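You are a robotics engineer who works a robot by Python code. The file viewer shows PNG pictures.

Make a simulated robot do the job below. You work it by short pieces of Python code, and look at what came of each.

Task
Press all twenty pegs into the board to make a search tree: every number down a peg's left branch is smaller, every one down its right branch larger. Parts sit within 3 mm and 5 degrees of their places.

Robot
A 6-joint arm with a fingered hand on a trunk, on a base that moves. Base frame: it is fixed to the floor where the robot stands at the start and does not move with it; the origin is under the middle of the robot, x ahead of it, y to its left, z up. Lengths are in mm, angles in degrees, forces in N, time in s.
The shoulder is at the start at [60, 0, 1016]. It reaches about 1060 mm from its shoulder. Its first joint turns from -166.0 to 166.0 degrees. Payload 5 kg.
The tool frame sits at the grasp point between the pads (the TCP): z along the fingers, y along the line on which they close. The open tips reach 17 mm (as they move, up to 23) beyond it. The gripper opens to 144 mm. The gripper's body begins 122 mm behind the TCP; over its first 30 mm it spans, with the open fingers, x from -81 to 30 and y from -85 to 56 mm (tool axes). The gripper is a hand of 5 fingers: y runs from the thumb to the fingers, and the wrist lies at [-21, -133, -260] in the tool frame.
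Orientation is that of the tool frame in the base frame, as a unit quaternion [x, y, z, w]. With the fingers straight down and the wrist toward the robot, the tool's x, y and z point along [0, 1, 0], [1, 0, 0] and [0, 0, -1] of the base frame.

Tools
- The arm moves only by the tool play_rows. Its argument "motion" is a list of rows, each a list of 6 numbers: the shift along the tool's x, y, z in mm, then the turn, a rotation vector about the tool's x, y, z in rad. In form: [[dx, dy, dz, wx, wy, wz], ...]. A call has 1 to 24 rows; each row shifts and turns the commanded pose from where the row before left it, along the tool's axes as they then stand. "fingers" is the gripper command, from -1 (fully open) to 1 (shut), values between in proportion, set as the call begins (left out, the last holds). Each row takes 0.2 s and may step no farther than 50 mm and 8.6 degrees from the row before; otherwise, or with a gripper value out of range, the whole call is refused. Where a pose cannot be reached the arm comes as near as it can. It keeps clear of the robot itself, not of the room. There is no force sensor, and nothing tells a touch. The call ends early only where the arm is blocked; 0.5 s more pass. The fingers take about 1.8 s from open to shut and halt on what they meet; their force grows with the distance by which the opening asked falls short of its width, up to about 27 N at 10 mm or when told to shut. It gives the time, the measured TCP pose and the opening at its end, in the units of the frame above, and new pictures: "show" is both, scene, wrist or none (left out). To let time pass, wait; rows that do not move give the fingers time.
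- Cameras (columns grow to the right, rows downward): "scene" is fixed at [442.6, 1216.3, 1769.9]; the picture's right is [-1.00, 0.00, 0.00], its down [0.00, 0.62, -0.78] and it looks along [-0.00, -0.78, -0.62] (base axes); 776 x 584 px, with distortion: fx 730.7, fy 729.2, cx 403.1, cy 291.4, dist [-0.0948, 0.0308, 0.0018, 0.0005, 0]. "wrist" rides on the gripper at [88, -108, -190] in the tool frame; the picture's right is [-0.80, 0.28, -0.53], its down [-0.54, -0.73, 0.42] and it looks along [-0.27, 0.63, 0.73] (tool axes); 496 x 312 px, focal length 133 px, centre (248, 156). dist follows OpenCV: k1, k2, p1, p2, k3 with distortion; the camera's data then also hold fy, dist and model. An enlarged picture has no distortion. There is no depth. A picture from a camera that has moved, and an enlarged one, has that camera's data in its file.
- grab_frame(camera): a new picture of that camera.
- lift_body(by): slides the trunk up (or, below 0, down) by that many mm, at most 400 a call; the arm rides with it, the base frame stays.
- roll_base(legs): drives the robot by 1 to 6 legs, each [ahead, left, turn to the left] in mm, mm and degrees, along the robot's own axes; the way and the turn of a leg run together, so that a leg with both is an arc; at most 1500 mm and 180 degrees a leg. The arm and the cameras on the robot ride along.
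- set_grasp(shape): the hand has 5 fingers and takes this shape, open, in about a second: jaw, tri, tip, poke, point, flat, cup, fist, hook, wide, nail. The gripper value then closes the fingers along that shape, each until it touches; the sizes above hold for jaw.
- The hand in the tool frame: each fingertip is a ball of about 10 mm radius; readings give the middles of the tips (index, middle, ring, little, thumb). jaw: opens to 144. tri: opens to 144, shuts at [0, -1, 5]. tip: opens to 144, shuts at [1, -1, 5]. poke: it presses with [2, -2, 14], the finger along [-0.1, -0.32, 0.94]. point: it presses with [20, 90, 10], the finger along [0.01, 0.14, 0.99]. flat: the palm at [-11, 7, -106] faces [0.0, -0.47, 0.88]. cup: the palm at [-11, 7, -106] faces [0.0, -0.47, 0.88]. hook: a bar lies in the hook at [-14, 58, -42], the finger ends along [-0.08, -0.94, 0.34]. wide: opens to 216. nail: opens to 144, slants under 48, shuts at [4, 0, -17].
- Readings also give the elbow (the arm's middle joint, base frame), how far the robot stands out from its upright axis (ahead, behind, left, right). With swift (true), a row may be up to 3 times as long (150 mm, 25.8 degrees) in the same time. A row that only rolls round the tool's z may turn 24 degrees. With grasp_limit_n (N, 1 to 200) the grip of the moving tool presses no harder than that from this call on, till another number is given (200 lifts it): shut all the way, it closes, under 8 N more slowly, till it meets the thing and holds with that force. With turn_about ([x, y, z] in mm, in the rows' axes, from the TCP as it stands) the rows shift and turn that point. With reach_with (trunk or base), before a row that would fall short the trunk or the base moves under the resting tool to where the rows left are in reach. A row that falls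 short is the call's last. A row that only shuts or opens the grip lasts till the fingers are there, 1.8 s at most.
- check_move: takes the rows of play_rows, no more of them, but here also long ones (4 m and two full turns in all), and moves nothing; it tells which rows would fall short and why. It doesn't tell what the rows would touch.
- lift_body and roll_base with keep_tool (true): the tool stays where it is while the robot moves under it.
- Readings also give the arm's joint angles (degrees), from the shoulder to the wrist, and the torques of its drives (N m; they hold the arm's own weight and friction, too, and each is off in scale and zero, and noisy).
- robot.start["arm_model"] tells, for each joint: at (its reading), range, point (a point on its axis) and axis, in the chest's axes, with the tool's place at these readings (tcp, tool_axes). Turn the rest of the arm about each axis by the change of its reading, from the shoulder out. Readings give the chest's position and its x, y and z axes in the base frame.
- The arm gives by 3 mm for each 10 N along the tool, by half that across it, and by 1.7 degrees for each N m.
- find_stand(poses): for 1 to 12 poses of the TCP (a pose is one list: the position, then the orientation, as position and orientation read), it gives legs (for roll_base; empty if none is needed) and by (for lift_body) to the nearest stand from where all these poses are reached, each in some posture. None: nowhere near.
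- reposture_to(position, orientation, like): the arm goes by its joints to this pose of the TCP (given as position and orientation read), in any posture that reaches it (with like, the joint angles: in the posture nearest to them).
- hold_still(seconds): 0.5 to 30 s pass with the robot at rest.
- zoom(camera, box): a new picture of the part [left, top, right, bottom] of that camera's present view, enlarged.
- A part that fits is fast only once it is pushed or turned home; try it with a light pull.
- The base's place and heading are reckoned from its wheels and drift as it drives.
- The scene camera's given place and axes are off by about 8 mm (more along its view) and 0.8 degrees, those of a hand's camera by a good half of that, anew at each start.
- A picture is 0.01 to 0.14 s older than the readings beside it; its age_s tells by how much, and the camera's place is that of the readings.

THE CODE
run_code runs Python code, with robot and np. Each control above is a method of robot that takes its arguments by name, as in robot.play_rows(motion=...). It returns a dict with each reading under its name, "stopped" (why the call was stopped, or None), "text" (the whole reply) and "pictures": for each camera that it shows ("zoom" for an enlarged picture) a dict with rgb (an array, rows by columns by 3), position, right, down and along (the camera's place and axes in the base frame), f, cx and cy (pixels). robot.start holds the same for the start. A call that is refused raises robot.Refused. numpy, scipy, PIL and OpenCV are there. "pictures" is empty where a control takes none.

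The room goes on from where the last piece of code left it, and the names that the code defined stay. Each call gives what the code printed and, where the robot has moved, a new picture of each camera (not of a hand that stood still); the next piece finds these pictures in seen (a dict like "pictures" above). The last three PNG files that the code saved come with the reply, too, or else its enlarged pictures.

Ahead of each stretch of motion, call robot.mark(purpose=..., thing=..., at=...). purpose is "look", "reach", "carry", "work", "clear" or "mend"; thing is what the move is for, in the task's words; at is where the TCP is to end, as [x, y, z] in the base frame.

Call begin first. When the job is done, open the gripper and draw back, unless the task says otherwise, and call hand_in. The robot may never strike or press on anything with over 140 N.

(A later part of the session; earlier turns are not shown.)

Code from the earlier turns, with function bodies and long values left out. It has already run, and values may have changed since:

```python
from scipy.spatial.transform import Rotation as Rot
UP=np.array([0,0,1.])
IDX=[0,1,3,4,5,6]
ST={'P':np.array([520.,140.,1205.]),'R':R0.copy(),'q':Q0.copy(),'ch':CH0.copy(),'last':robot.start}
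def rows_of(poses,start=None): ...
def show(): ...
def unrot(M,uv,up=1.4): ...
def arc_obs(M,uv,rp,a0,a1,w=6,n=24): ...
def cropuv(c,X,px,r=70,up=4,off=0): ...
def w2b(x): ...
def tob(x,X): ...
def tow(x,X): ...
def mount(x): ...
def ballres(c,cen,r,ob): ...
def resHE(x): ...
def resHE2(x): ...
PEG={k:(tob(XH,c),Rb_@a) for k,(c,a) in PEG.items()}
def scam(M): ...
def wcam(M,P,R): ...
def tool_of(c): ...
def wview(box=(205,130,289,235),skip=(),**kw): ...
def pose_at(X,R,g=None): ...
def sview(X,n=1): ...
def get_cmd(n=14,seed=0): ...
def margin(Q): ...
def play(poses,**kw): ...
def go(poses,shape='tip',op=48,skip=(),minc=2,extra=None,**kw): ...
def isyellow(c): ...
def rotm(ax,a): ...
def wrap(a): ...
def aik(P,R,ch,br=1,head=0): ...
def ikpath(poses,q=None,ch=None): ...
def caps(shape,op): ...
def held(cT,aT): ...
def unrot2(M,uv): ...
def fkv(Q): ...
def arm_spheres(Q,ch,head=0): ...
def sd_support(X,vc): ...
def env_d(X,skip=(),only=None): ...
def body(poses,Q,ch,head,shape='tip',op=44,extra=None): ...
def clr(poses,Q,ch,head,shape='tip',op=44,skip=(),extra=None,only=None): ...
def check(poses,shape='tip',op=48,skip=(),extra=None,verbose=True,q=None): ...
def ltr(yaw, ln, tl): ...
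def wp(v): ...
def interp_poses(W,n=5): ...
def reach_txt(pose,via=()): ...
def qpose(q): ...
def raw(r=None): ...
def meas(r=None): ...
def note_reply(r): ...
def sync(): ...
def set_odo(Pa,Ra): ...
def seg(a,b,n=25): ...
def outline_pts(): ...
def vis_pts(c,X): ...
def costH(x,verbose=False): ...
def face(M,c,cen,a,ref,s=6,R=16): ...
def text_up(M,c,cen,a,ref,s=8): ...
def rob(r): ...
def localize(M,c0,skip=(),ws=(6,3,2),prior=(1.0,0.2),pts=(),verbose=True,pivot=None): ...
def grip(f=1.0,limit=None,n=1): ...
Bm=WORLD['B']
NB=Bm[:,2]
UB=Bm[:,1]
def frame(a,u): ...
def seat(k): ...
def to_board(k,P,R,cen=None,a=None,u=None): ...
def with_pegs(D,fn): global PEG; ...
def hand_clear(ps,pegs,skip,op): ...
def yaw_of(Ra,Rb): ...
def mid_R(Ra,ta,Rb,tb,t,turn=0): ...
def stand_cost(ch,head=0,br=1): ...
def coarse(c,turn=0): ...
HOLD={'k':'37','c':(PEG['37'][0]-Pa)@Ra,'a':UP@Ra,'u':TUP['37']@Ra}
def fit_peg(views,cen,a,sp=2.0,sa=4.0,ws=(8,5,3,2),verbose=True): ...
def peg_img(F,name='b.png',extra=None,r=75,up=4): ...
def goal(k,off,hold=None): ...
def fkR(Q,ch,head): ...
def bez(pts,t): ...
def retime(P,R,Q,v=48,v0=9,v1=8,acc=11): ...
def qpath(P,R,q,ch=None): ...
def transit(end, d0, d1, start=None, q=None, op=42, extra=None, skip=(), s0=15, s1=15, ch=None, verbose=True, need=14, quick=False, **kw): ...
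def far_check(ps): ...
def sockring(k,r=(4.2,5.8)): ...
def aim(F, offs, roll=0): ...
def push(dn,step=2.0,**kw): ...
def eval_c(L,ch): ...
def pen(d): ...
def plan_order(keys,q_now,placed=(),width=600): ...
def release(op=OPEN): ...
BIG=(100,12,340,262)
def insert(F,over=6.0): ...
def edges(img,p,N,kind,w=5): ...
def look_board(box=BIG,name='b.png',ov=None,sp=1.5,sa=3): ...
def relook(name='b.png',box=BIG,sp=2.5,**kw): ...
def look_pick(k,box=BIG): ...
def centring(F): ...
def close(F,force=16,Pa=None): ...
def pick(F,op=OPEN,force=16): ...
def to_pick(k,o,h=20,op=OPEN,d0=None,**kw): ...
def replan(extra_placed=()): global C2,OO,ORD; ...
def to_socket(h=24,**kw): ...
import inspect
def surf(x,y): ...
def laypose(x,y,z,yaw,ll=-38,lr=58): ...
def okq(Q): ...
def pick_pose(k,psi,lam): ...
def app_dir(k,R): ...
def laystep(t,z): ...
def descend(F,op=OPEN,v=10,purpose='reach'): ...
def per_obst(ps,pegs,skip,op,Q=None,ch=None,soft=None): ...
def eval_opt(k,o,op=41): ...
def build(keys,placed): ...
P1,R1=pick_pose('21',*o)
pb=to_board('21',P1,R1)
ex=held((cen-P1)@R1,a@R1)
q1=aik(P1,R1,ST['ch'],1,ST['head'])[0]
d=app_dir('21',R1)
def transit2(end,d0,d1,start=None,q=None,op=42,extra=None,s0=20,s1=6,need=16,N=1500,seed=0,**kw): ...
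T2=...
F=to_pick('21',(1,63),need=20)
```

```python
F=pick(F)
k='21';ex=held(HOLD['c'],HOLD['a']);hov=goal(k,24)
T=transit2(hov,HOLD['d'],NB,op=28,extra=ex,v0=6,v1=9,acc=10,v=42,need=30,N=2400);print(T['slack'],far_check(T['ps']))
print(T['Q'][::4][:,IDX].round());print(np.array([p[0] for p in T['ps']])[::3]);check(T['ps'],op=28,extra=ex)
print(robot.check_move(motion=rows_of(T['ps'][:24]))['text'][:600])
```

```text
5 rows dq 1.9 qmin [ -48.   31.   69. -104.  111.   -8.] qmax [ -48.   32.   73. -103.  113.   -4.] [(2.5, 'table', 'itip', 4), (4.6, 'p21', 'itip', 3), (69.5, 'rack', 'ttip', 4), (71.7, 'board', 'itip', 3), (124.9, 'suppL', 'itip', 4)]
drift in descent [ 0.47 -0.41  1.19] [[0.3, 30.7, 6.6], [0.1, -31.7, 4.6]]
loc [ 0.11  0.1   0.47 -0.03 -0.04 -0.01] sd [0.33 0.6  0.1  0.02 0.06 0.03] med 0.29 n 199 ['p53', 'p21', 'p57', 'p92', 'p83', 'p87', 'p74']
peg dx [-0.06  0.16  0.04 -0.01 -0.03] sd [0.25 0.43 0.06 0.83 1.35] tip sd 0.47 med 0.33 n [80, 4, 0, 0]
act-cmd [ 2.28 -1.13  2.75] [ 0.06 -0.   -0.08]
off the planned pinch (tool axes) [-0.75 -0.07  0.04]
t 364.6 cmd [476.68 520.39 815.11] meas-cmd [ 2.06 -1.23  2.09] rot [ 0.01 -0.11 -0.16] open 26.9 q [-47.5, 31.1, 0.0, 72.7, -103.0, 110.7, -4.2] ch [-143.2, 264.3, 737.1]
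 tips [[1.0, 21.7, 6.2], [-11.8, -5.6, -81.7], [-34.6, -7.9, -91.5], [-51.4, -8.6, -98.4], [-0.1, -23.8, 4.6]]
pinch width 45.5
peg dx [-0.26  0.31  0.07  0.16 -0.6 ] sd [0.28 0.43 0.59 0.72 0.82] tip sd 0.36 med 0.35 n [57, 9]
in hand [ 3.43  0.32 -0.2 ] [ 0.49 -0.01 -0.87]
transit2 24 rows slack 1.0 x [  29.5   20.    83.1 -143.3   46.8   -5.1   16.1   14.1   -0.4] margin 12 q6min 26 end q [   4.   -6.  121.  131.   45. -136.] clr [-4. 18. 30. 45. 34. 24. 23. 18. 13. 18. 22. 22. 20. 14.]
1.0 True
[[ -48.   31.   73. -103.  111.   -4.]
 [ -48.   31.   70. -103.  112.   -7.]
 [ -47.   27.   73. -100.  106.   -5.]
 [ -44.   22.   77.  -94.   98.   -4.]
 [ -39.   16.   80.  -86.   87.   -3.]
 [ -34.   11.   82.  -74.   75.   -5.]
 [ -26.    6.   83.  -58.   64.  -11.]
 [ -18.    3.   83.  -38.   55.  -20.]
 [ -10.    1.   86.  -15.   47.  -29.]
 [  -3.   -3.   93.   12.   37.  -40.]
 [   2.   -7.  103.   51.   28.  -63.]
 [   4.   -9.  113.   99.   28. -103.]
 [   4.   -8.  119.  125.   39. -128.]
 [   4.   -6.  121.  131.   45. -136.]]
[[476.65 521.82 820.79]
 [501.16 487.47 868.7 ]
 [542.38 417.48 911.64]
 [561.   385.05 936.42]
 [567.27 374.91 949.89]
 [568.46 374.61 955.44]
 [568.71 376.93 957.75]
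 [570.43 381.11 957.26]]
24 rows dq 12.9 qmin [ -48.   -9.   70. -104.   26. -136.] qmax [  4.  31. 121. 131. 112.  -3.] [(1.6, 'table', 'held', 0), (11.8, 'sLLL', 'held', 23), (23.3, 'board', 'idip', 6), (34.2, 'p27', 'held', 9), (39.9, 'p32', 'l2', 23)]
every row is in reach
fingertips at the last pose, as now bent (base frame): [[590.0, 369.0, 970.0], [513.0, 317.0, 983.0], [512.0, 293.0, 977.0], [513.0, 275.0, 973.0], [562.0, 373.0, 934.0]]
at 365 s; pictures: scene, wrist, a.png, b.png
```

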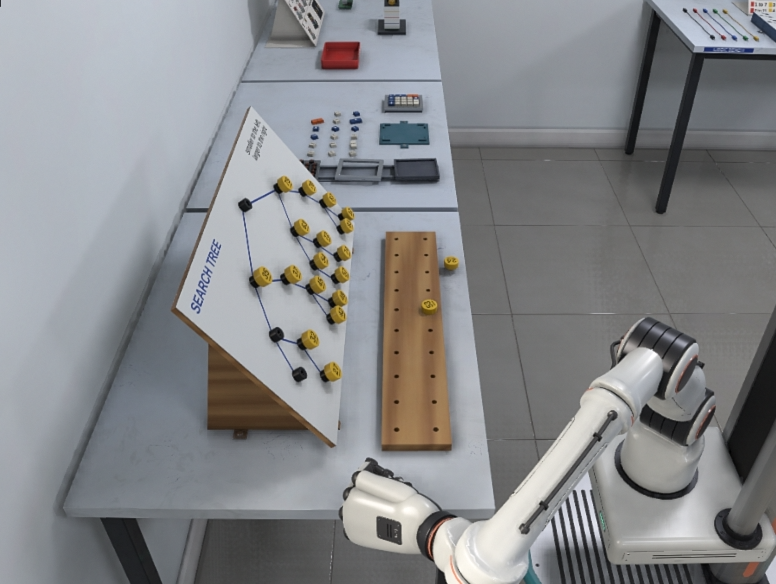

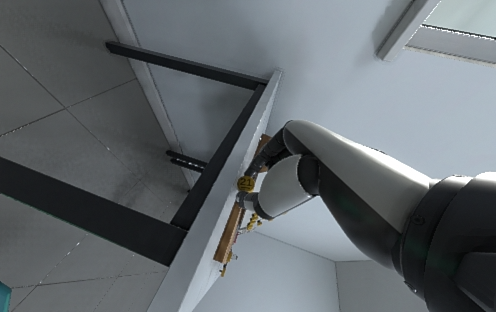

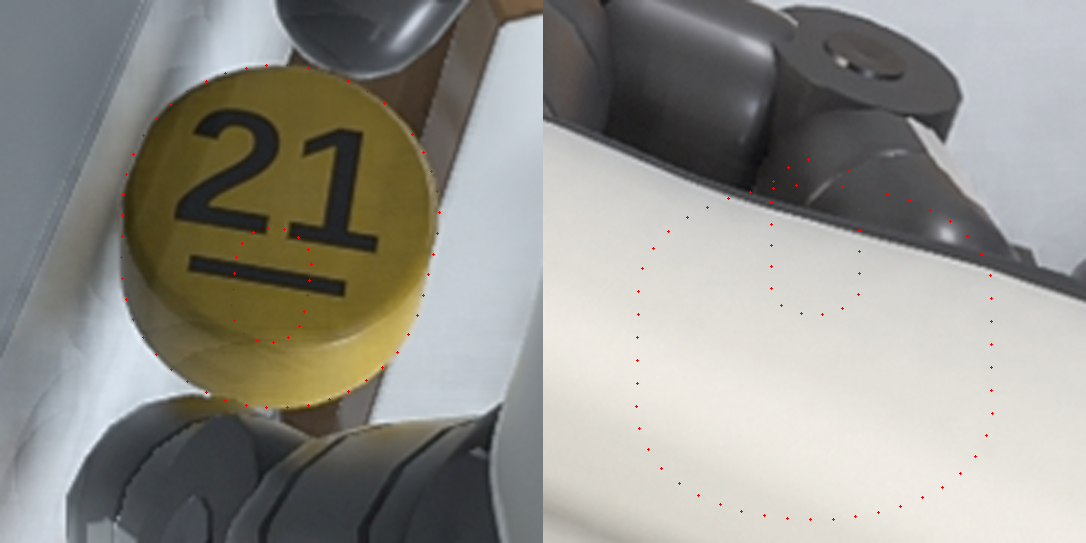

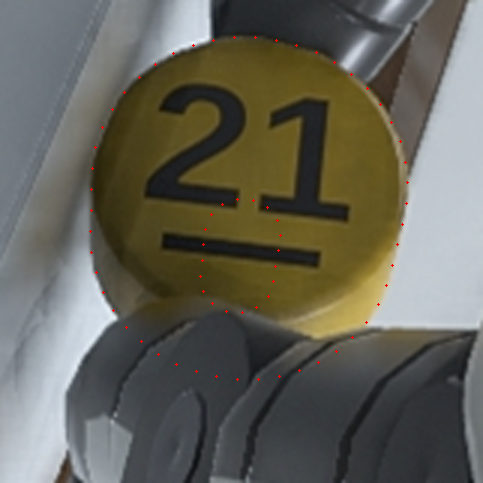

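```python
src=inspect.getsource(transit2).replace("e1=np.linalg.norm(P-P1,axis=1)[::2]","e1=(np.linalg.norm(P-P1,axis=1)+3*np.degrees(np.linalg.norm(Rot.from_matrix(Rb_.T@R).as_rotvec(),axis=1)))[::2]");exec(src)
T=transit2(hov,HOLD['d'],NB,op=28,extra=ex,v0=6,v1=9,acc=10,v=44,need=30,N=2400);assert T['slack']>-1.5 and far_check(T['ps'])
print(T['Q'][::4][:,IDX].round());print(np.array([p[0] for p in T['ps']])[::3])
t_=robot.check_move(motion=rows_of(T['ps'][:24]))['text'];assert 'every row is in reach' in t_
robot.mark(purpose='carry',thing='peg 21',at=hov[0].tolist());go(T['ps'],op=28,extra=ex,minc=-3);show()
def at_socket():
    F=look_board(BIG,'c.png',sp=1.0,sa=2.5);HOLD['c'],HOLD['a']=(F['c']-F['Pa'])@F['Ra'],F['a']@F['Ra']
    M,c=F['views'][0] if (F['views'][0][1][0]-F['c'])@F['a']>110 else F['views'][1]
    u=text_up(M,c,F['c'],F['a'],UB);F['roll']=float(np.degrees(np.arctan2(-u@Bm[:,0],u@UB)));print('text angle',F['roll']);return F
F=at_socket()
```

```text
transit2 23 rows slack 0.0 x [ 26.   20.   14.5 -86.6  33.1  -3.3  16.1  17.6  -0.6] margin 12 q6min 29 end q [   4.   -6.  121.  131.   45. -136.] clr [-4. 18. 28. 42. 49. 42. 40. 42. 36. 30. 30. 26. 21. 14.]
[[ -48.   31.   73. -103.  111.   -4.]
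 [ -48.   31.   70. -104.  112.   -7.]
 [ -47.   28.   73. -101.  108.   -6.]
 [ -45.   23.   76.  -96.  101.   -4.]
 [ -42.   17.   80.  -90.   92.   -3.]
 [ -38.   11.   84.  -80.   81.   -4.]
 [ -31.    5.   86.  -66.   69.   -8.]
 [ -23.    1.   87.  -45.   58.  -17.]
 [ -13.   -1.   88.  -19.   49.  -29.]
 [  -4.   -4.   92.    9.   41.  -42.]
 [   2.   -7.  102.   45.   32.  -61.]
 [   4.   -9.  112.   92.   29.  -97.]
 [   4.   -8.  119.  124.   39. -127.]
 [   4.   -6.  121.  131.   45. -136.]]
[[476.65 521.84 820.89]
 [493.79 487.29 871.56]
 [522.5  428.5  912.31]
 [540.05 400.47 934.86]
 [552.36 387.09 948.64]
 [559.68 382.74 954.81]
 [565.46 381.53 957.4 ]
 [572.08 381.72 956.02]]
23 rows dq 13.7 qmin [ -48.   -9.   70. -104.   29. -136.] qmax [  4.  31. 121. 131. 112.  -3.] [(1.7, 'table', 'held', 0), (11.8, 'sLLL', 'held', 22), (26.0, 'board', 'held', 22), (39.9, 'p32', 'l2', 22), (41.2, 'p27', 'ttip', 22)]
t 369.6 cmd [577.34 381.79 952.38] meas-cmd [ 2.25 -1.57  1.92] rot [ 0.02 -0.18  0.15] open 26.3 q [4.0, -5.4, 0.0, 120.0, 130.4, 45.3, -135.1] ch [-143.1, 263.0, 735.9]
 tips [[-0.6, 23.2, 4.2], [-11.3, -3.0, -82.8], [-35.2, -6.0, -93.1], [-52.0, -8.1, -100.5], [0.3, -23.5, 4.3]]
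loc [ 0.54  0.34 -0.05 -0.05 -0.06  0.06] sd [0.42 0.2  0.22 0.15 0.15 0.16] med 0.17 n 55 ['sLL', 'p27']
peg dx [-0.64  0.85 -0.17  0.75  0.14] sd [0.04 0.05 0.06 0.28 0.25] tip sd 0.11 med 0.26 n [67, 6, 77, 12]
tip vs socket mouth [ 0.38  2.45 11.24] top vs seat [ 0.39  2.69 23.24] tilt [0.02 0.51] act-cmd [ 1.26  3.13 -1.19] in hand [ 4.34 -0.22 -0.17] [ 0.49  0.   -0.87]
Traceback (most recent call last):
  File "code156", line 10, in <module>
    F=at_socket()
  File "code156", line 7, in at_socket
    F=look_board(BIG,'c.png',sp=1.0,sa=2.5);HOLD['c'],HOLD['a']=(F['c']-F['Pa'])@F['Ra'],F['a']@F['Ra']
  File "code86", line 21, in look_board
    assert len(OB)>=3,'few landmarks'
           ^^^^^^^^^^
AssertionError: few landmarks
at 370 s; pictures: scene, wrist, c.png
```

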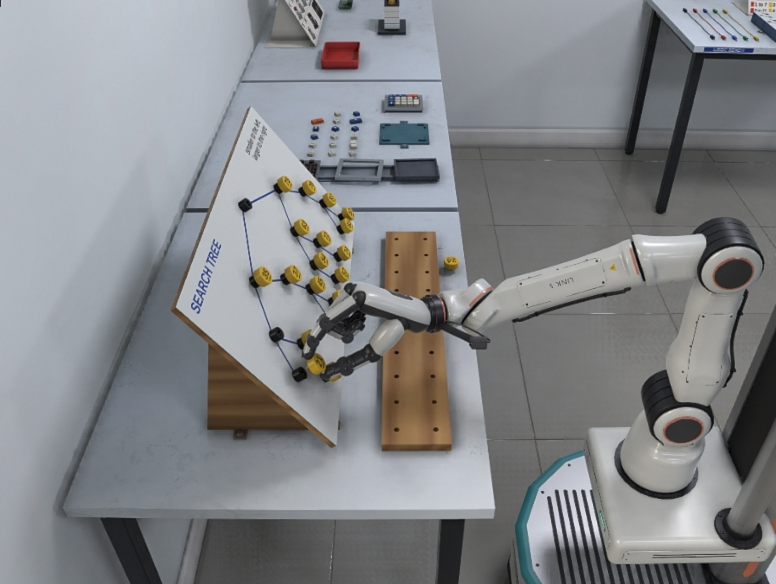

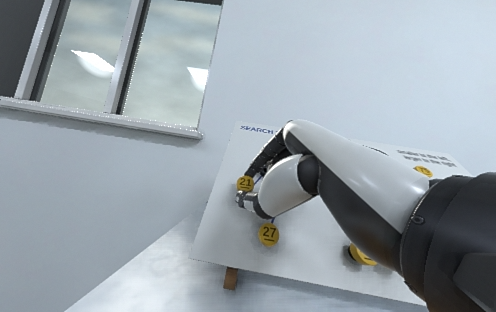

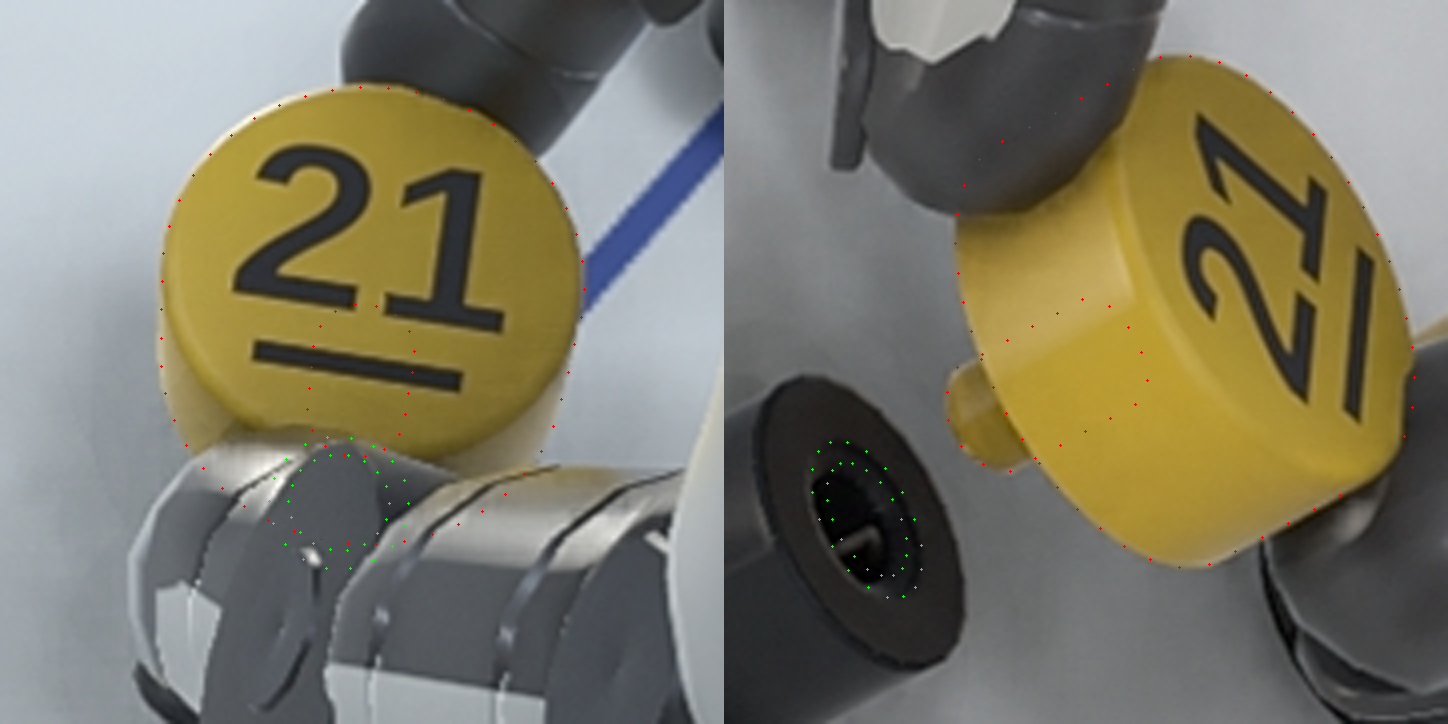

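```python
WIDE=(180,110,470,300)
src=inspect.getsource(look_board).replace("len(OB)>=3","len(OB)>=2");exec(src)
F=look_board(WIDE,'c.png',sp=1.0,sa=2.5,ov='a.png');HOLD['c'],HOLD['a']=(F['c']-F['Pa'])@F['Ra'],F['a']@F['Ra']
M,c=F['views'][0];u=text_up(M,c,F['c'],F['a'],UB);F['roll']=float(np.degrees(np.arctan2(-u@Bm[:,0],u@UB)));print(F['roll'])
```

```text
loc [ 0.74  0.22 -0.14  0.02 -0.1   0.01] sd [0.31 0.08 0.15 0.03 0.08 0.05] med 0.15 n 97 ['sLL', 'p75', 'p27', 'p42']
peg dx [-0.83  0.86 -0.19  1.    0.06] sd [0.04 0.05 0.06 0.31 0.25] tip sd 0.1 med 0.27 n [68, 5, 76, 12]
tip vs socket mouth [ 0.48  2.3  11.16] top vs seat [ 0.52  2.63 23.16] tilt [0.1  0.71] act-cmd [ 1.39  3.16 -1.42] in hand [ 4.39 -0.32 -0.3 ] [ 0.49  0.01 -0.87]
1.1908887742457035
at 370 s; pictures: c.png, a.png
```

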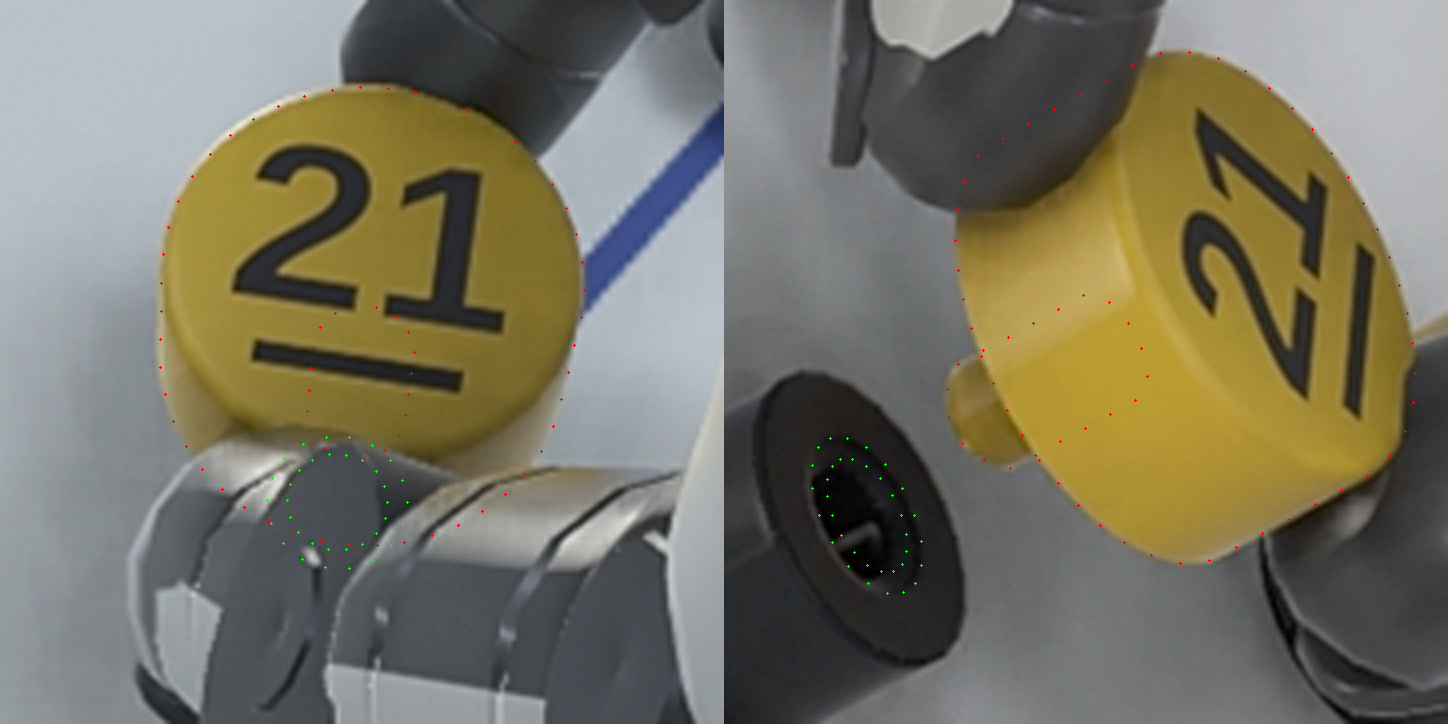

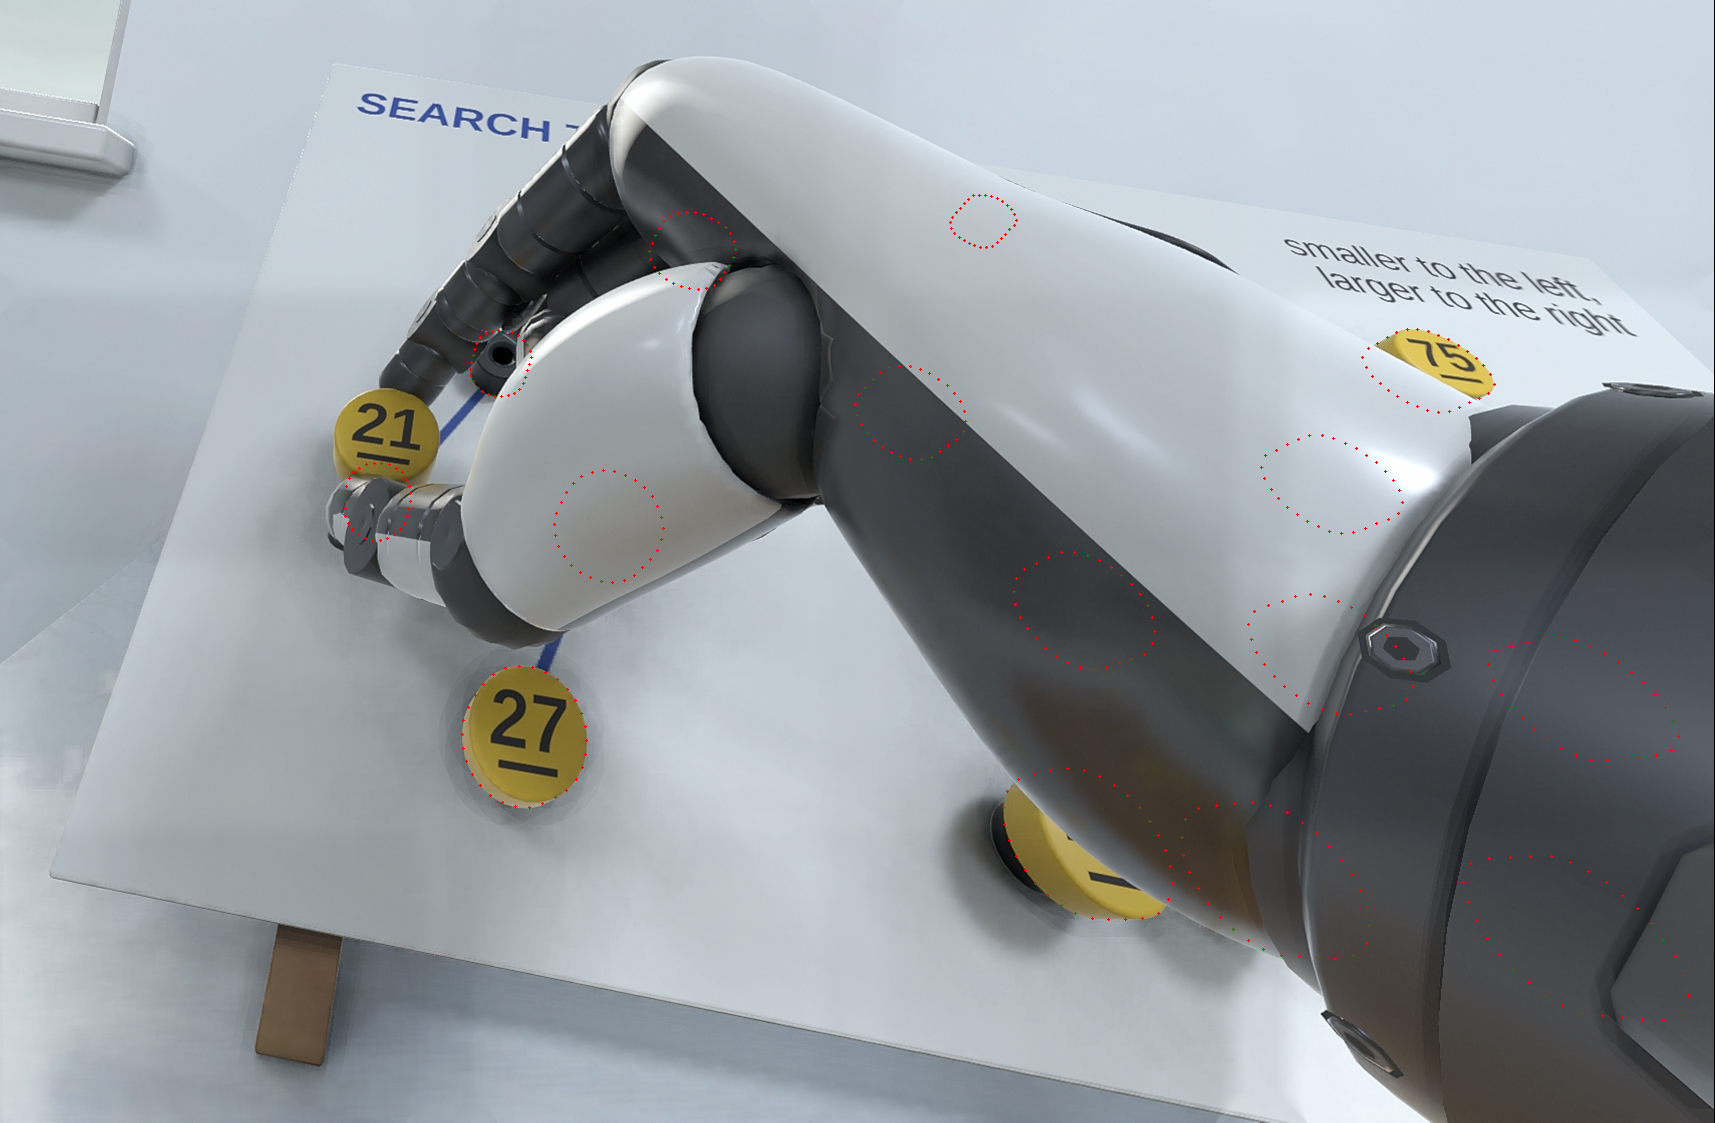

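```python
_rl=relook
def relook(name='b.png',box=None,sp=2.5,**kw): return _rl(name,box or BOXNOW[0],sp,**kw)
BOXNOW=[WIDE]
ok,F2=insert(F);BOXNOW[0]=BIG;assert ok
release()
for psi in(-65,-55,-45,-35,20,30,40,50):
    o=(psi,0);P1,R1=pick_pose('53',*o);pb=to_board('53',P1,R1);ex=held((PEG['53'][0]-P1)@R1,UP@R1)
    Ta=transit((P1+20*UP,R1),NB,UP,op=41,s0=18,s1=6,v0=10,v1=9,verbose=False)
    Tb=with_pegs({j:v for j,v in PEG.items() if j!='53'},lambda:transit((pb[0]+24*NB,pb[1]),UP,NB,start=(P1,R1),q=aik(P1,R1,ST['ch'],1,ST['head'])[0],op=28,extra=ex,s0=20,s1=6,v0=6,v1=9,acc=10,verbose=False))
    P2,R2=pick_pose('24',-75,0);Tc=transit((P2+20*UP,R2),NB,UP,start=pb,q=aik(*pb,ST['ch'],1,ST['head'])[0],op=41,s0=18,s1=6,v0=10,v1=9,verbose=False)
    print(o,eval_opt('53',o)[2:],[(len(T['ps']),round(T['slack'],1),round(T['Q'][:,5].min())) if T else None for T in(Ta,Tb,Tc)])
```

```text
14 rows dq 4.4 qmin [   3.   -5.  119.  135.   46. -141.] qmax [   3.   -1.  121.  136.   48. -139.] [(6.8, 'board', 'itip', 9), (10.9, 'p32', 'l2', 9), (23.3, 'p27', 'tmid', 9), (23.7, 'suppL', 'itip', 9), (24.2, 'sLL', 'idip', 9)]
t 372.7 cmd [593.84 382.57 937.59] meas-cmd [ 2.75 -1.46  0.51] rot [ 0.07  0.12 -0.11] open 26.9 q [3.1, -1.9, 0.0, 119.3, 135.1, 47.4, -140.2] ch [-142.7, 263.1, 735.9]
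 tips [[-0.6, 23.2, 4.2], [-11.3, -3.0, -82.8], [-35.2, -6.0, -93.1], [-52.0, -8.1, -100.5], [0.3, -23.3, 4.4]]
loc [ 1.04  0.41  0.61  0.06 -0.19  0.04] sd [0.48 0.14 0.24 0.04 0.09 0.05] med 0.2 n 98 ['s0', 'p75', 'p27']
peg dx [ 0.37 -0.4  -0.24 -0.16 -0.13] sd [0.04 0.05 0.06 0.32 0.25] tip sd 0.11 med 0.25 n [67, 9, 84, 0]
tip vs socket mouth [  0.05  -0.08 -12.32] top vs seat [ 0.06 -0.05 -0.32] tilt [0.02 0.05] act-cmd [ 1.1   3.08 -2.45] in hand [ 3.82 -0.26 -0.13] [ 0.49  0.   -0.87]
21 SEATED
(-65, 0) (array([ 11.,  -8., 103., -54.,  77.,  41.]), array([  2.,  28.,  39., -60.,  76.,  87.])) [(24, np.float64(1.0), 46), (14, np.float64(1.0), 76), (15, np.float64(7.7), 72)]
(-55, 0) (array([ 13., -10., 105., -47.,  69.,  32.]), array([  3.,  22.,  50., -60.,  63.,  88.])) [(22, np.float64(1.0), 46), (14, np.float64(1.0), 64), (15, np.float64(7.7), 63)]
(-45, 0) (array([ 17., -12., 107., -38.,  63.,  19.]), array([  4.,  18.,  59., -60.,  52.,  88.])) [(21, np.float64(1.0), 46), (14, np.float64(1.0), 52), (15, np.float64(7.7), 52)]
(-35, 0) (array([ 20., -13., 107., -27.,  58.,   4.]), array([  5.,  15.,  65., -60.,  41.,  87.])) [(19, np.float64(1.0), 46), (14, np.float64(1.0), 41), (15, np.float64(7.7), 41)]
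(20, 0) (array([ 36.,  -3.,  98.,  11.,  78., -86.]), array([ 18.,  12.,  74.,  80.,  18., -83.])) [(14, np.float64(1.0), 39), (14, np.float64(1.0), 19), (18, np.float64(7.7), 18)]
(30, 0) (array([ 37.,   1.,  94.,  10.,  86., -99.]), array([ 21.,  14.,  72.,  78.,  28., -94.])) [(14, np.float64(1.0), 41), (14, np.float64(1.0), 29), (18, np.float64(7.7), 28)]
(40, 0) (array([  37.,    5.,   89.,    8.,   94., -110.]), array([  23.,   16.,   67.,   73.,   37., -101.])) [(15, np.float64(1.0), 43), (14, np.float64(1.0), 38), (18, np.float64(7.7), 24)]
(50, 0) (array([  37.,    9.,   85.,    5.,  103., -122.]), array([  24.,   20.,   62.,   67.,   47., -108.])) [(15, np.float64(1.0), 44), (14, np.float64(1.0), 48), (19, np.float64(7.7), 30)]
at 374 s; pictures: scene, wrist, b.png
```

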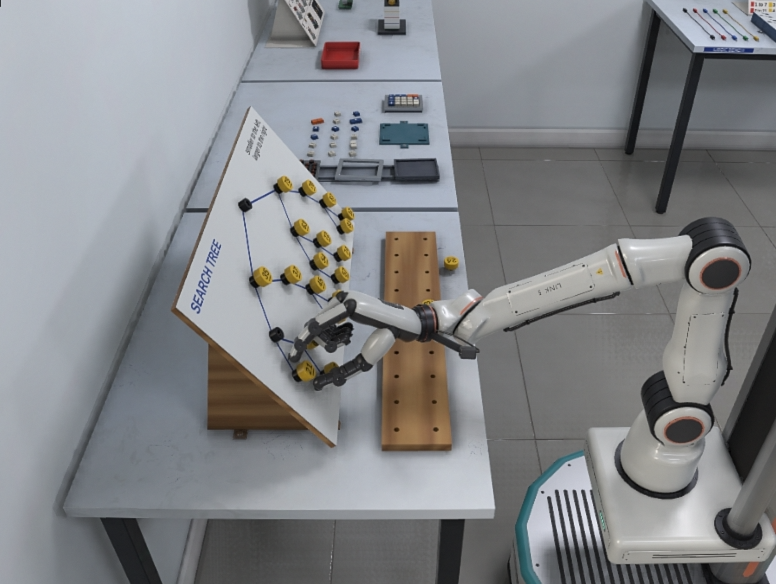

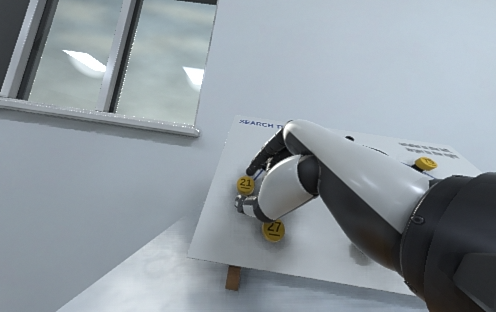

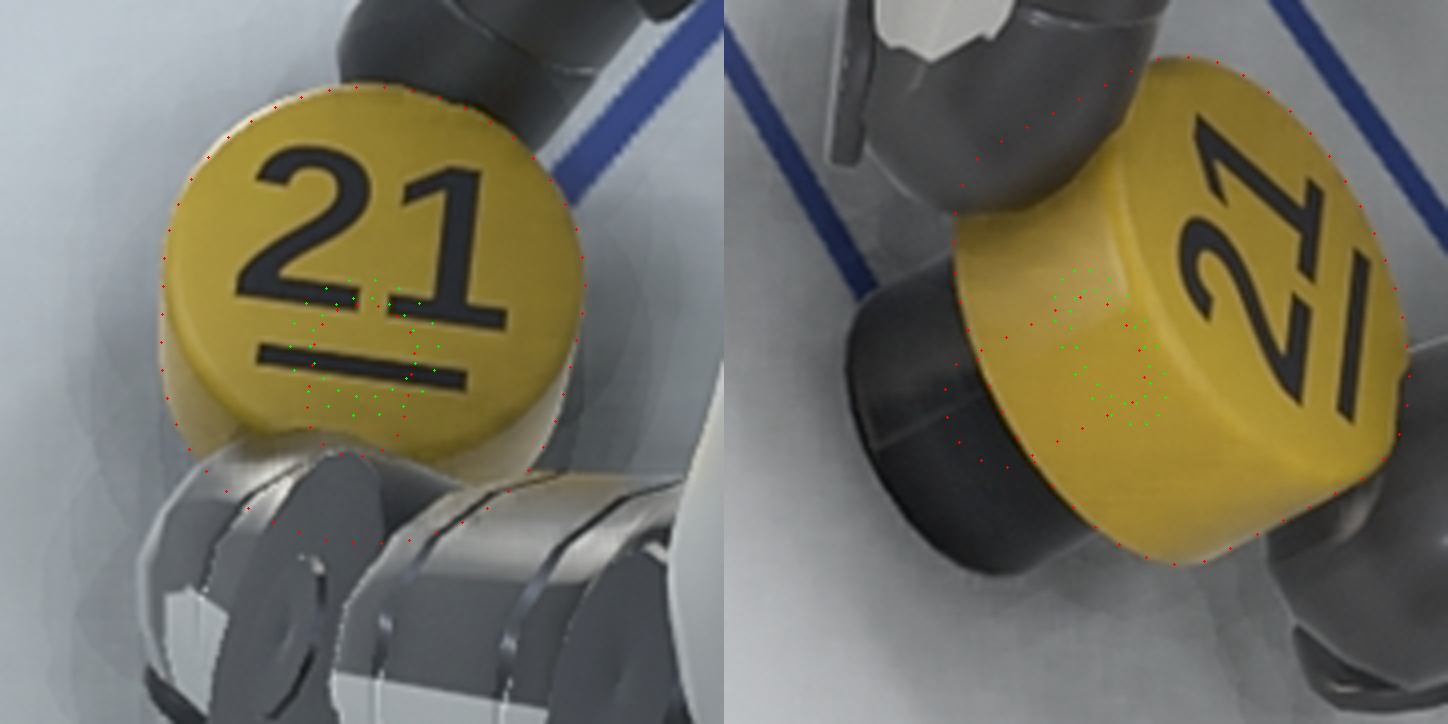

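```python
F=to_pick('53',(-35,0),need=20)
```

```text
option ((13.3, 'rack', 22.3, 'table'), (14.5, 'board', 86.8, 'p37'), array([ 20., -13., 107., -27.,  58.,   4.]), array([  5.,  15.,  65., -60.,  41.,  87.]))
transit 19 rows slack 1.0 mode 0 25 [0, 0, 0] margin 8 q6min 46 end q [ 20. -13. 105. -28.  61.   2.] clr [ 4. 11. 21. 34. 46. 68. 67. 61. 40. 23. 15.]
19 rows dq 14.5 qmin [   3.  -13.   93.  -28.   47. -140.] qmax [ 31.  -1. 121. 135.  79.   2.] [(4.8, 'p21', 'itip', 0), (13.9, 'p53', 'itip', 18), (16.9, 'sLLL', 'itip', 0), (21.3, 'rack', 'itip', 18), (23.7, 'board', 'itip', 0)]
t 379.2 cmd [394.49  88.76 854.18] meas-cmd [ 1.68 -1.17  1.22] rot [ 0.41 -0.04  0.26] open 40.2 q [20.5, -12.0, 0.0, 103.7, -27.0, 61.7, 1.4] ch [-143.4, 262.8, 735.9]
 tips [[0.3, 30.9, 5.6], [-12.1, -6.0, -67.7], [-35.0, -8.8, -78.4], [-52.3, -12.3, -87.9], [-1.2, -31.8, 3.5]]
loc [ 0.63  1.33  0.56 -0.02 -0.11  0.02] sd [0.08 0.07 0.11 0.02 0.03 0.02] med 0.21 n 500 ['p24', 'p53', 'p57', 'p75', 'p72', 'p92', 'p83', 'p54', 'p63', 'p48', 'p87', 'p78', 'p74', 'p45', 'p42']
peg dx [-0.03  0.06 -0.05 -0.42 -0.28] sd [0.04 0.11 0.13 0.45 0.37] tip sd 0.17 med 0.17 n [80, 1, 83, 6]
act-cmd [2.31 0.16 1.78] [ 0.39 -0.15  0.28]
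at 379 s; pictures: scene, wrist, a.png
```

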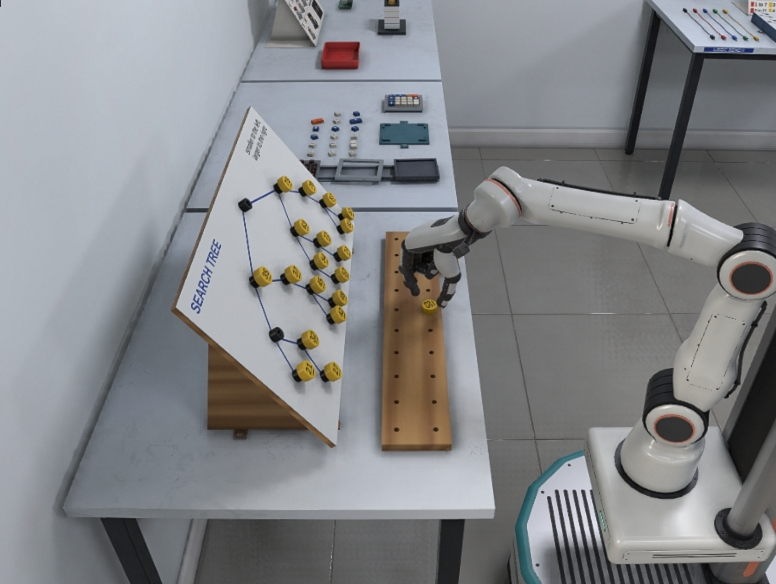

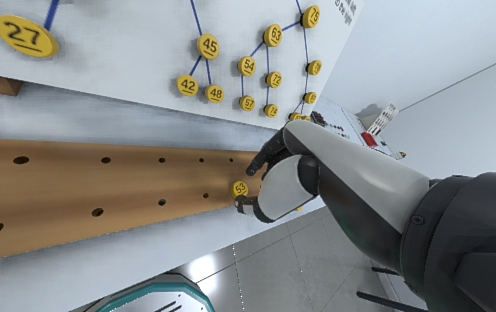

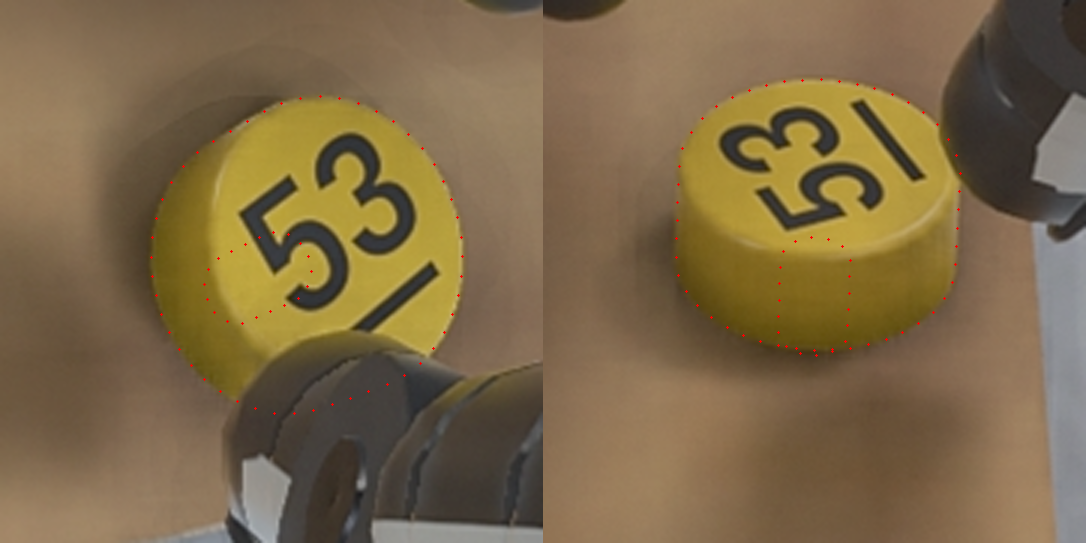

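```python
F=pick(F);F=to_socket(need=20)
```

```text
4 rows dq 1.9 qmin [ 20. -13. 106. -28.  58.   3.] qmax [ 20. -13. 108. -27.  60.   4.] [(-0.5, 'rack', 'itip', 3), (5.1, 'p53', 'itip', 2), (17.5, 'table', 'itip', 3), (101.0, 'p24', 'l2', 3), (101.8, 'p57', 'idip', 3)]
drift in descent [ 1.81 -0.94  1.68] [[0.3, 30.9, 5.6], [-1.2, -31.8, 3.5]]
t 382.2 cmd [392.18  88.6  832.4 ] meas-cmd [ 3.49 -1.71  2.6 ] rot [ 0.36 -0.2   0.26] open 24.4 q [20.8, -12.5, 0.0, 107.1, -26.1, 58.1, 2.9] ch [-143.4, 262.8, 735.9]
 tips [[-0.8, 20.5, 6.0], [-12.2, -5.2, -81.3], [-36.2, -9.7, -91.4], [-52.3, -8.0, -98.9], [1.0, -24.7, 4.8]]
pinch width 45.2
peg dx [ 0.92 -1.1   0.16 -0.06  0.31] sd [0.19 0.28 0.5  0.9  1.17] tip sd 0.67 med 0.17 n [68, 1]
in hand [ 0.93 -1.07  2.86] [ 0.    0.01 -1.  ]
transit 14 rows slack 1.0 mode 0 25 [0, 0, 0] margin 8 q6min 41 end q [  6.  12.  67. -60.  41.  86.] clr [-12.   9.  31.  65.  85.  70.  68.  66.  42.  24.  14.]
14 rows dq 8.6 qmin [  6. -13.  67. -60.  41.   3.] qmax [ 20.  12. 107. -27.  61.  86.] [(-8.5, 'rack', 'held', 0), (9.4, 'table', 'held', 0), (11.8, 's0', 'held', 13), (26.0, 'board', 'held', 13), (63.7, 'p54', 'held', 7)]
t 385.9 cmd [ 686.64  121.94 1112.54] meas-cmd [ 2.74 -0.57  1.86] rot [ 0.07 -0.07  0.18] open 23.9 q [6.0, 11.8, 0.0, 66.6, -58.7, 41.0, 85.2] ch [-142.8, 262.9, 735.9]
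 tips [[-0.8, 20.5, 6.0], [-12.0, -3.1, -82.8], [-35.1, -6.3, -93.3], [-53.0, -6.9, -100.0], [0.2, -23.5, 4.0]]
loc [-1.22  0.2  -0.52  0.08 -0.09  0.  ] sd [0.34 0.35 0.31 0.1  0.1  0.15] med 0.17 n 135 ['s0', 'p72', 'p63', 'p74']
peg dx [ 1.08 -0.97 -0.9   0.53 -0.31] sd [0.06 0.1  0.06 0.31 0.26] tip sd 0.14 med 0.2 n [66, 1, 62, 15]
tip vs socket mouth [ 1.15  1.74 10.14] top vs seat [ 1.4   1.9  22.14] tilt [0.55 0.36] act-cmd [ 0.39  1.97 -0.48] in hand [ 0.37 -0.22  4.25] [ 0.01  0.01 -1.  ]
text angle 1.0721479218475425
at 386 s; pictures: scene, wrist, b.png, c.png
```

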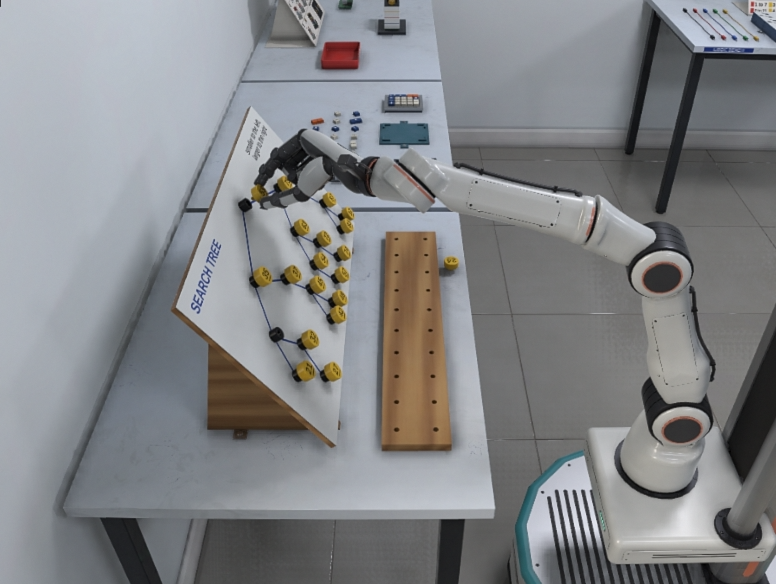

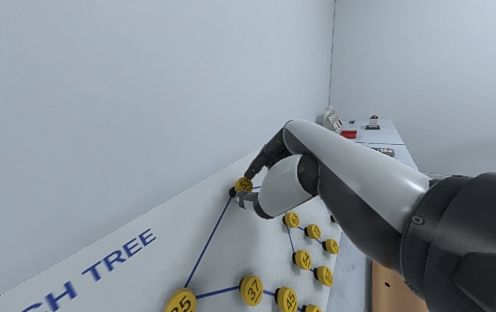

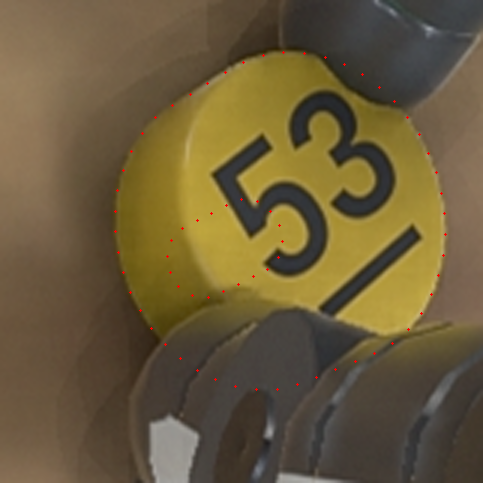

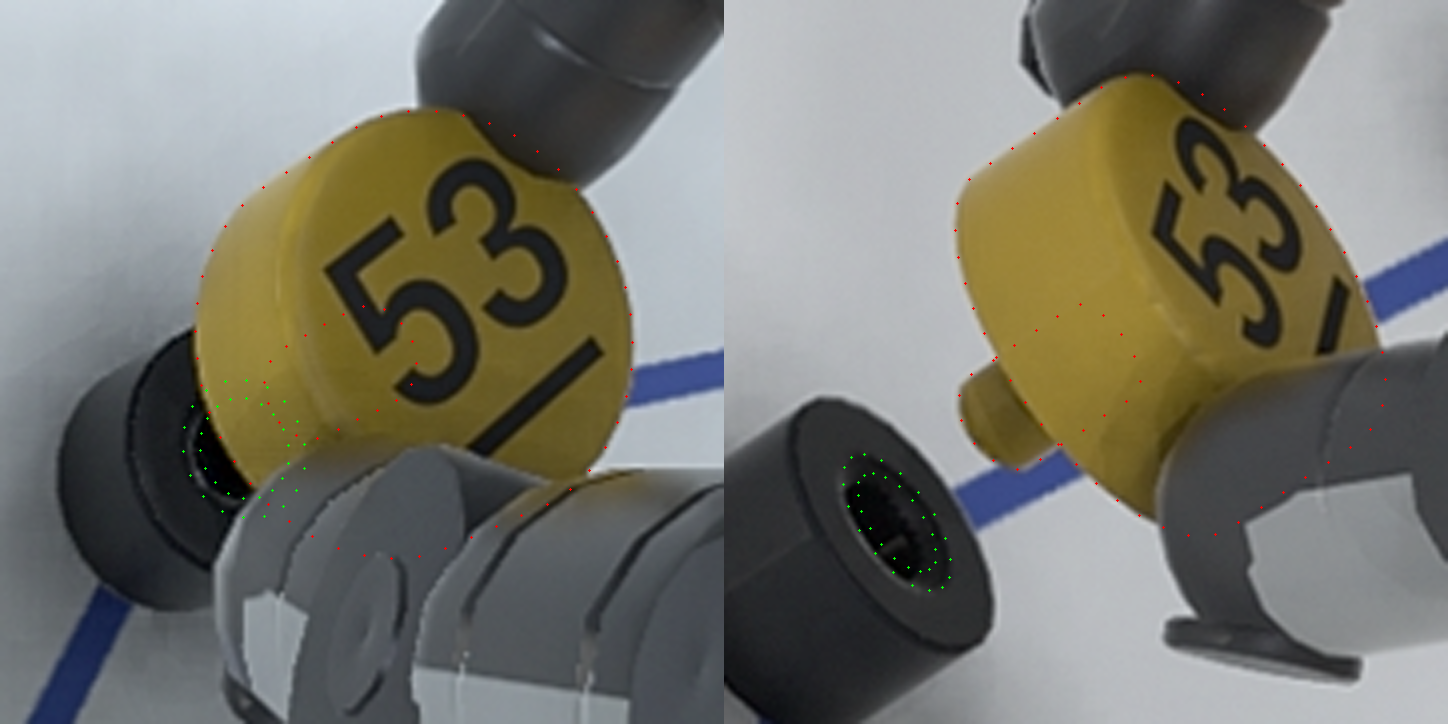

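```python
BOXNOW[0]=(150,140,350,312);roll=F['roll'];F=relook('c.png',sp=1.0);F['roll']=roll
ok,F2=insert(F);BOXNOW[0]=BIG;assert ok
for dz in(0,50,80,110):
    ch2=ST['ch']+[0,0,dz]
    for o in((-70,0),(-75,0),(-80,0),(-80,5)):
        pk=pick_pose('24',*o);pb=to_board('24',*pk);print(dz,o,aik(*pk,ch2,1,ST['head'])[0,IDX].round(),aik(pb[0]-6*NB,pb[1],ch2,1,ST['head'])[0,IDX].round())
```

```text
loc [-0.96  0.07 -0.81  0.01 -0.1  -0.1 ] sd [0.17 0.09 0.18 0.04 0.05 0.03] med 0.2 n 296 ['s0', 'p37', 'p57', 'p72', 'p83', 'p54', 'p63', 'p74', 'p45']
peg dx [-0.26  0.18  0.27  0.09 -0.22] sd [0.06 0.1  0.07 0.3  0.27] tip sd 0.14 med 0.18 n [64, 1, 62, 15]
tip vs socket mouth [ 1.09  1.69 10.12] top vs seat [ 1.38  1.89 22.12] tilt [0.64 0.44] act-cmd [ 0.52  1.87 -0.86] in hand [ 0.51 -0.31  3.89] [ 0.01  0.02 -1.  ]
14 rows dq 4.0 qmin [  5.  12.  66. -64.  41.  89.] qmax [  5.  15.  68. -63.  42.  91.] [(11.7, 'board', 'ttip', 9), (86.8, 'p37', 'tmid', 9), (87.1, 'p63', 'l2', 9), (91.4, 'p35', 'tmid', 9), (93.5, 'p75', 'l2', 9)]
t 389.0 cmd [ 702.68  123.61 1098.97] meas-cmd [ 4.2  -0.44  0.83] rot [ 0.11  0.04 -0.08] open 23.1 q [5.1, 14.4, 0.0, 65.5, -62.8, 41.7, 89.8] ch [-142.6, 262.9, 735.9]
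 tips [[-0.8, 20.5, 6.0], [-11.7, -3.4, -83.8], [-36.0, -6.6, -93.3], [-52.0, -7.0, -101.8], [0.3, -25.0, 3.4]]
loc [-1.58 -0.5  -0.59 -0.06 -0.15 -0.01] sd [0.15 0.1  0.24 0.05 0.05 0.03] med 0.23 n 275 ['p37', 'p57', 'p72', 'p54', 'p63', 'p74', 'p45']
peg dx [ 0.34  0.38 -0.15  0.09 -0.32] sd [0.06 0.1  0.07 0.4  0.28] tip sd 0.14 med 0.22 n [67, 2, 69, 0]
tip vs socket mouth [  0.01  -0.17 -12.34] top vs seat [ 0.08 -0.1  -0.34] tilt [0.16 0.15] act-cmd [ 0.98  1.7  -2.  ] in hand [ 0.74 -0.58  4.25] [ 0.    0.02 -1.  ]
53 SEATED
0 (-70, 0) [ 33.  -5. 101. -44.  65.  29.] [-12.  43. -50. -64. 139. 124.]
0 (-75, 0) [ 32.  -4. 100. -48.  69.  34.] [-11.  43. -50. -61. 139. 128.]
0 (-80, 0) [ 30.  -3.  99. -52.  73.  39.] [ -9.  42. -50. -57. 138. 133.]
0 (-80, 5) [ 28.   0.  96. -57.  79.  37.] [ -7.  42. -50. -52. 138. 129.]
50 (-70, 0) [ 33.  -4. 108. -44.  58.  35.] [-12.  29.  42. -47. 112. 144.]
50 (-75, 0) [ 32.  -3. 106. -48.  62.  41.] [-11.  30.  41. -44. 112. 147.]
50 (-80, 0) [ 30.  -2. 105. -52.  66.  46.] [ -9.  30.  40. -41. 112. 150.]
50 (-80, 5) [ 28.   1. 102. -56.  72.  43.] [ -7.  29.  41. -36. 111. 145.]
80 (-70, 0) [ 33.  -4. 111. -45.  54.  39.] [-12.  26.  51. -43. 103. 149.]
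80 (-75, 0) [ 32.  -3. 110. -49.  58.  45.] [-11.  27.  50. -40. 104. 152.]
80 (-80, 0) [ 30.  -2. 109. -52.  62.  50.] [ -9.  27.  50. -37. 104. 155.]
80 (-80, 5) [ 28.   1. 105. -56.  68.  48.] [ -7.  26.  51. -32. 103. 149.]
110 (-70, 0) [ 33.  -2. 114. -46.  49.  44.] [-12.  24.  58. -40.  96. 154.]
110 (-75, 0) [ 32.  -1. 113. -50.  53.  49.] [-11.  25.  58. -37.  97. 156.]
110 (-80, 0) [ 30.  -0. 112. -53.  58.  54.] [ -9.  25.  57. -33.  97. 158.]
110 (-80, 5) [ 28.   2. 108. -57.  64.  52.] [ -7.  24.  58. -28.  96. 152.]
at 389 s; pictures: scene, wrist, c.png, b.png
```

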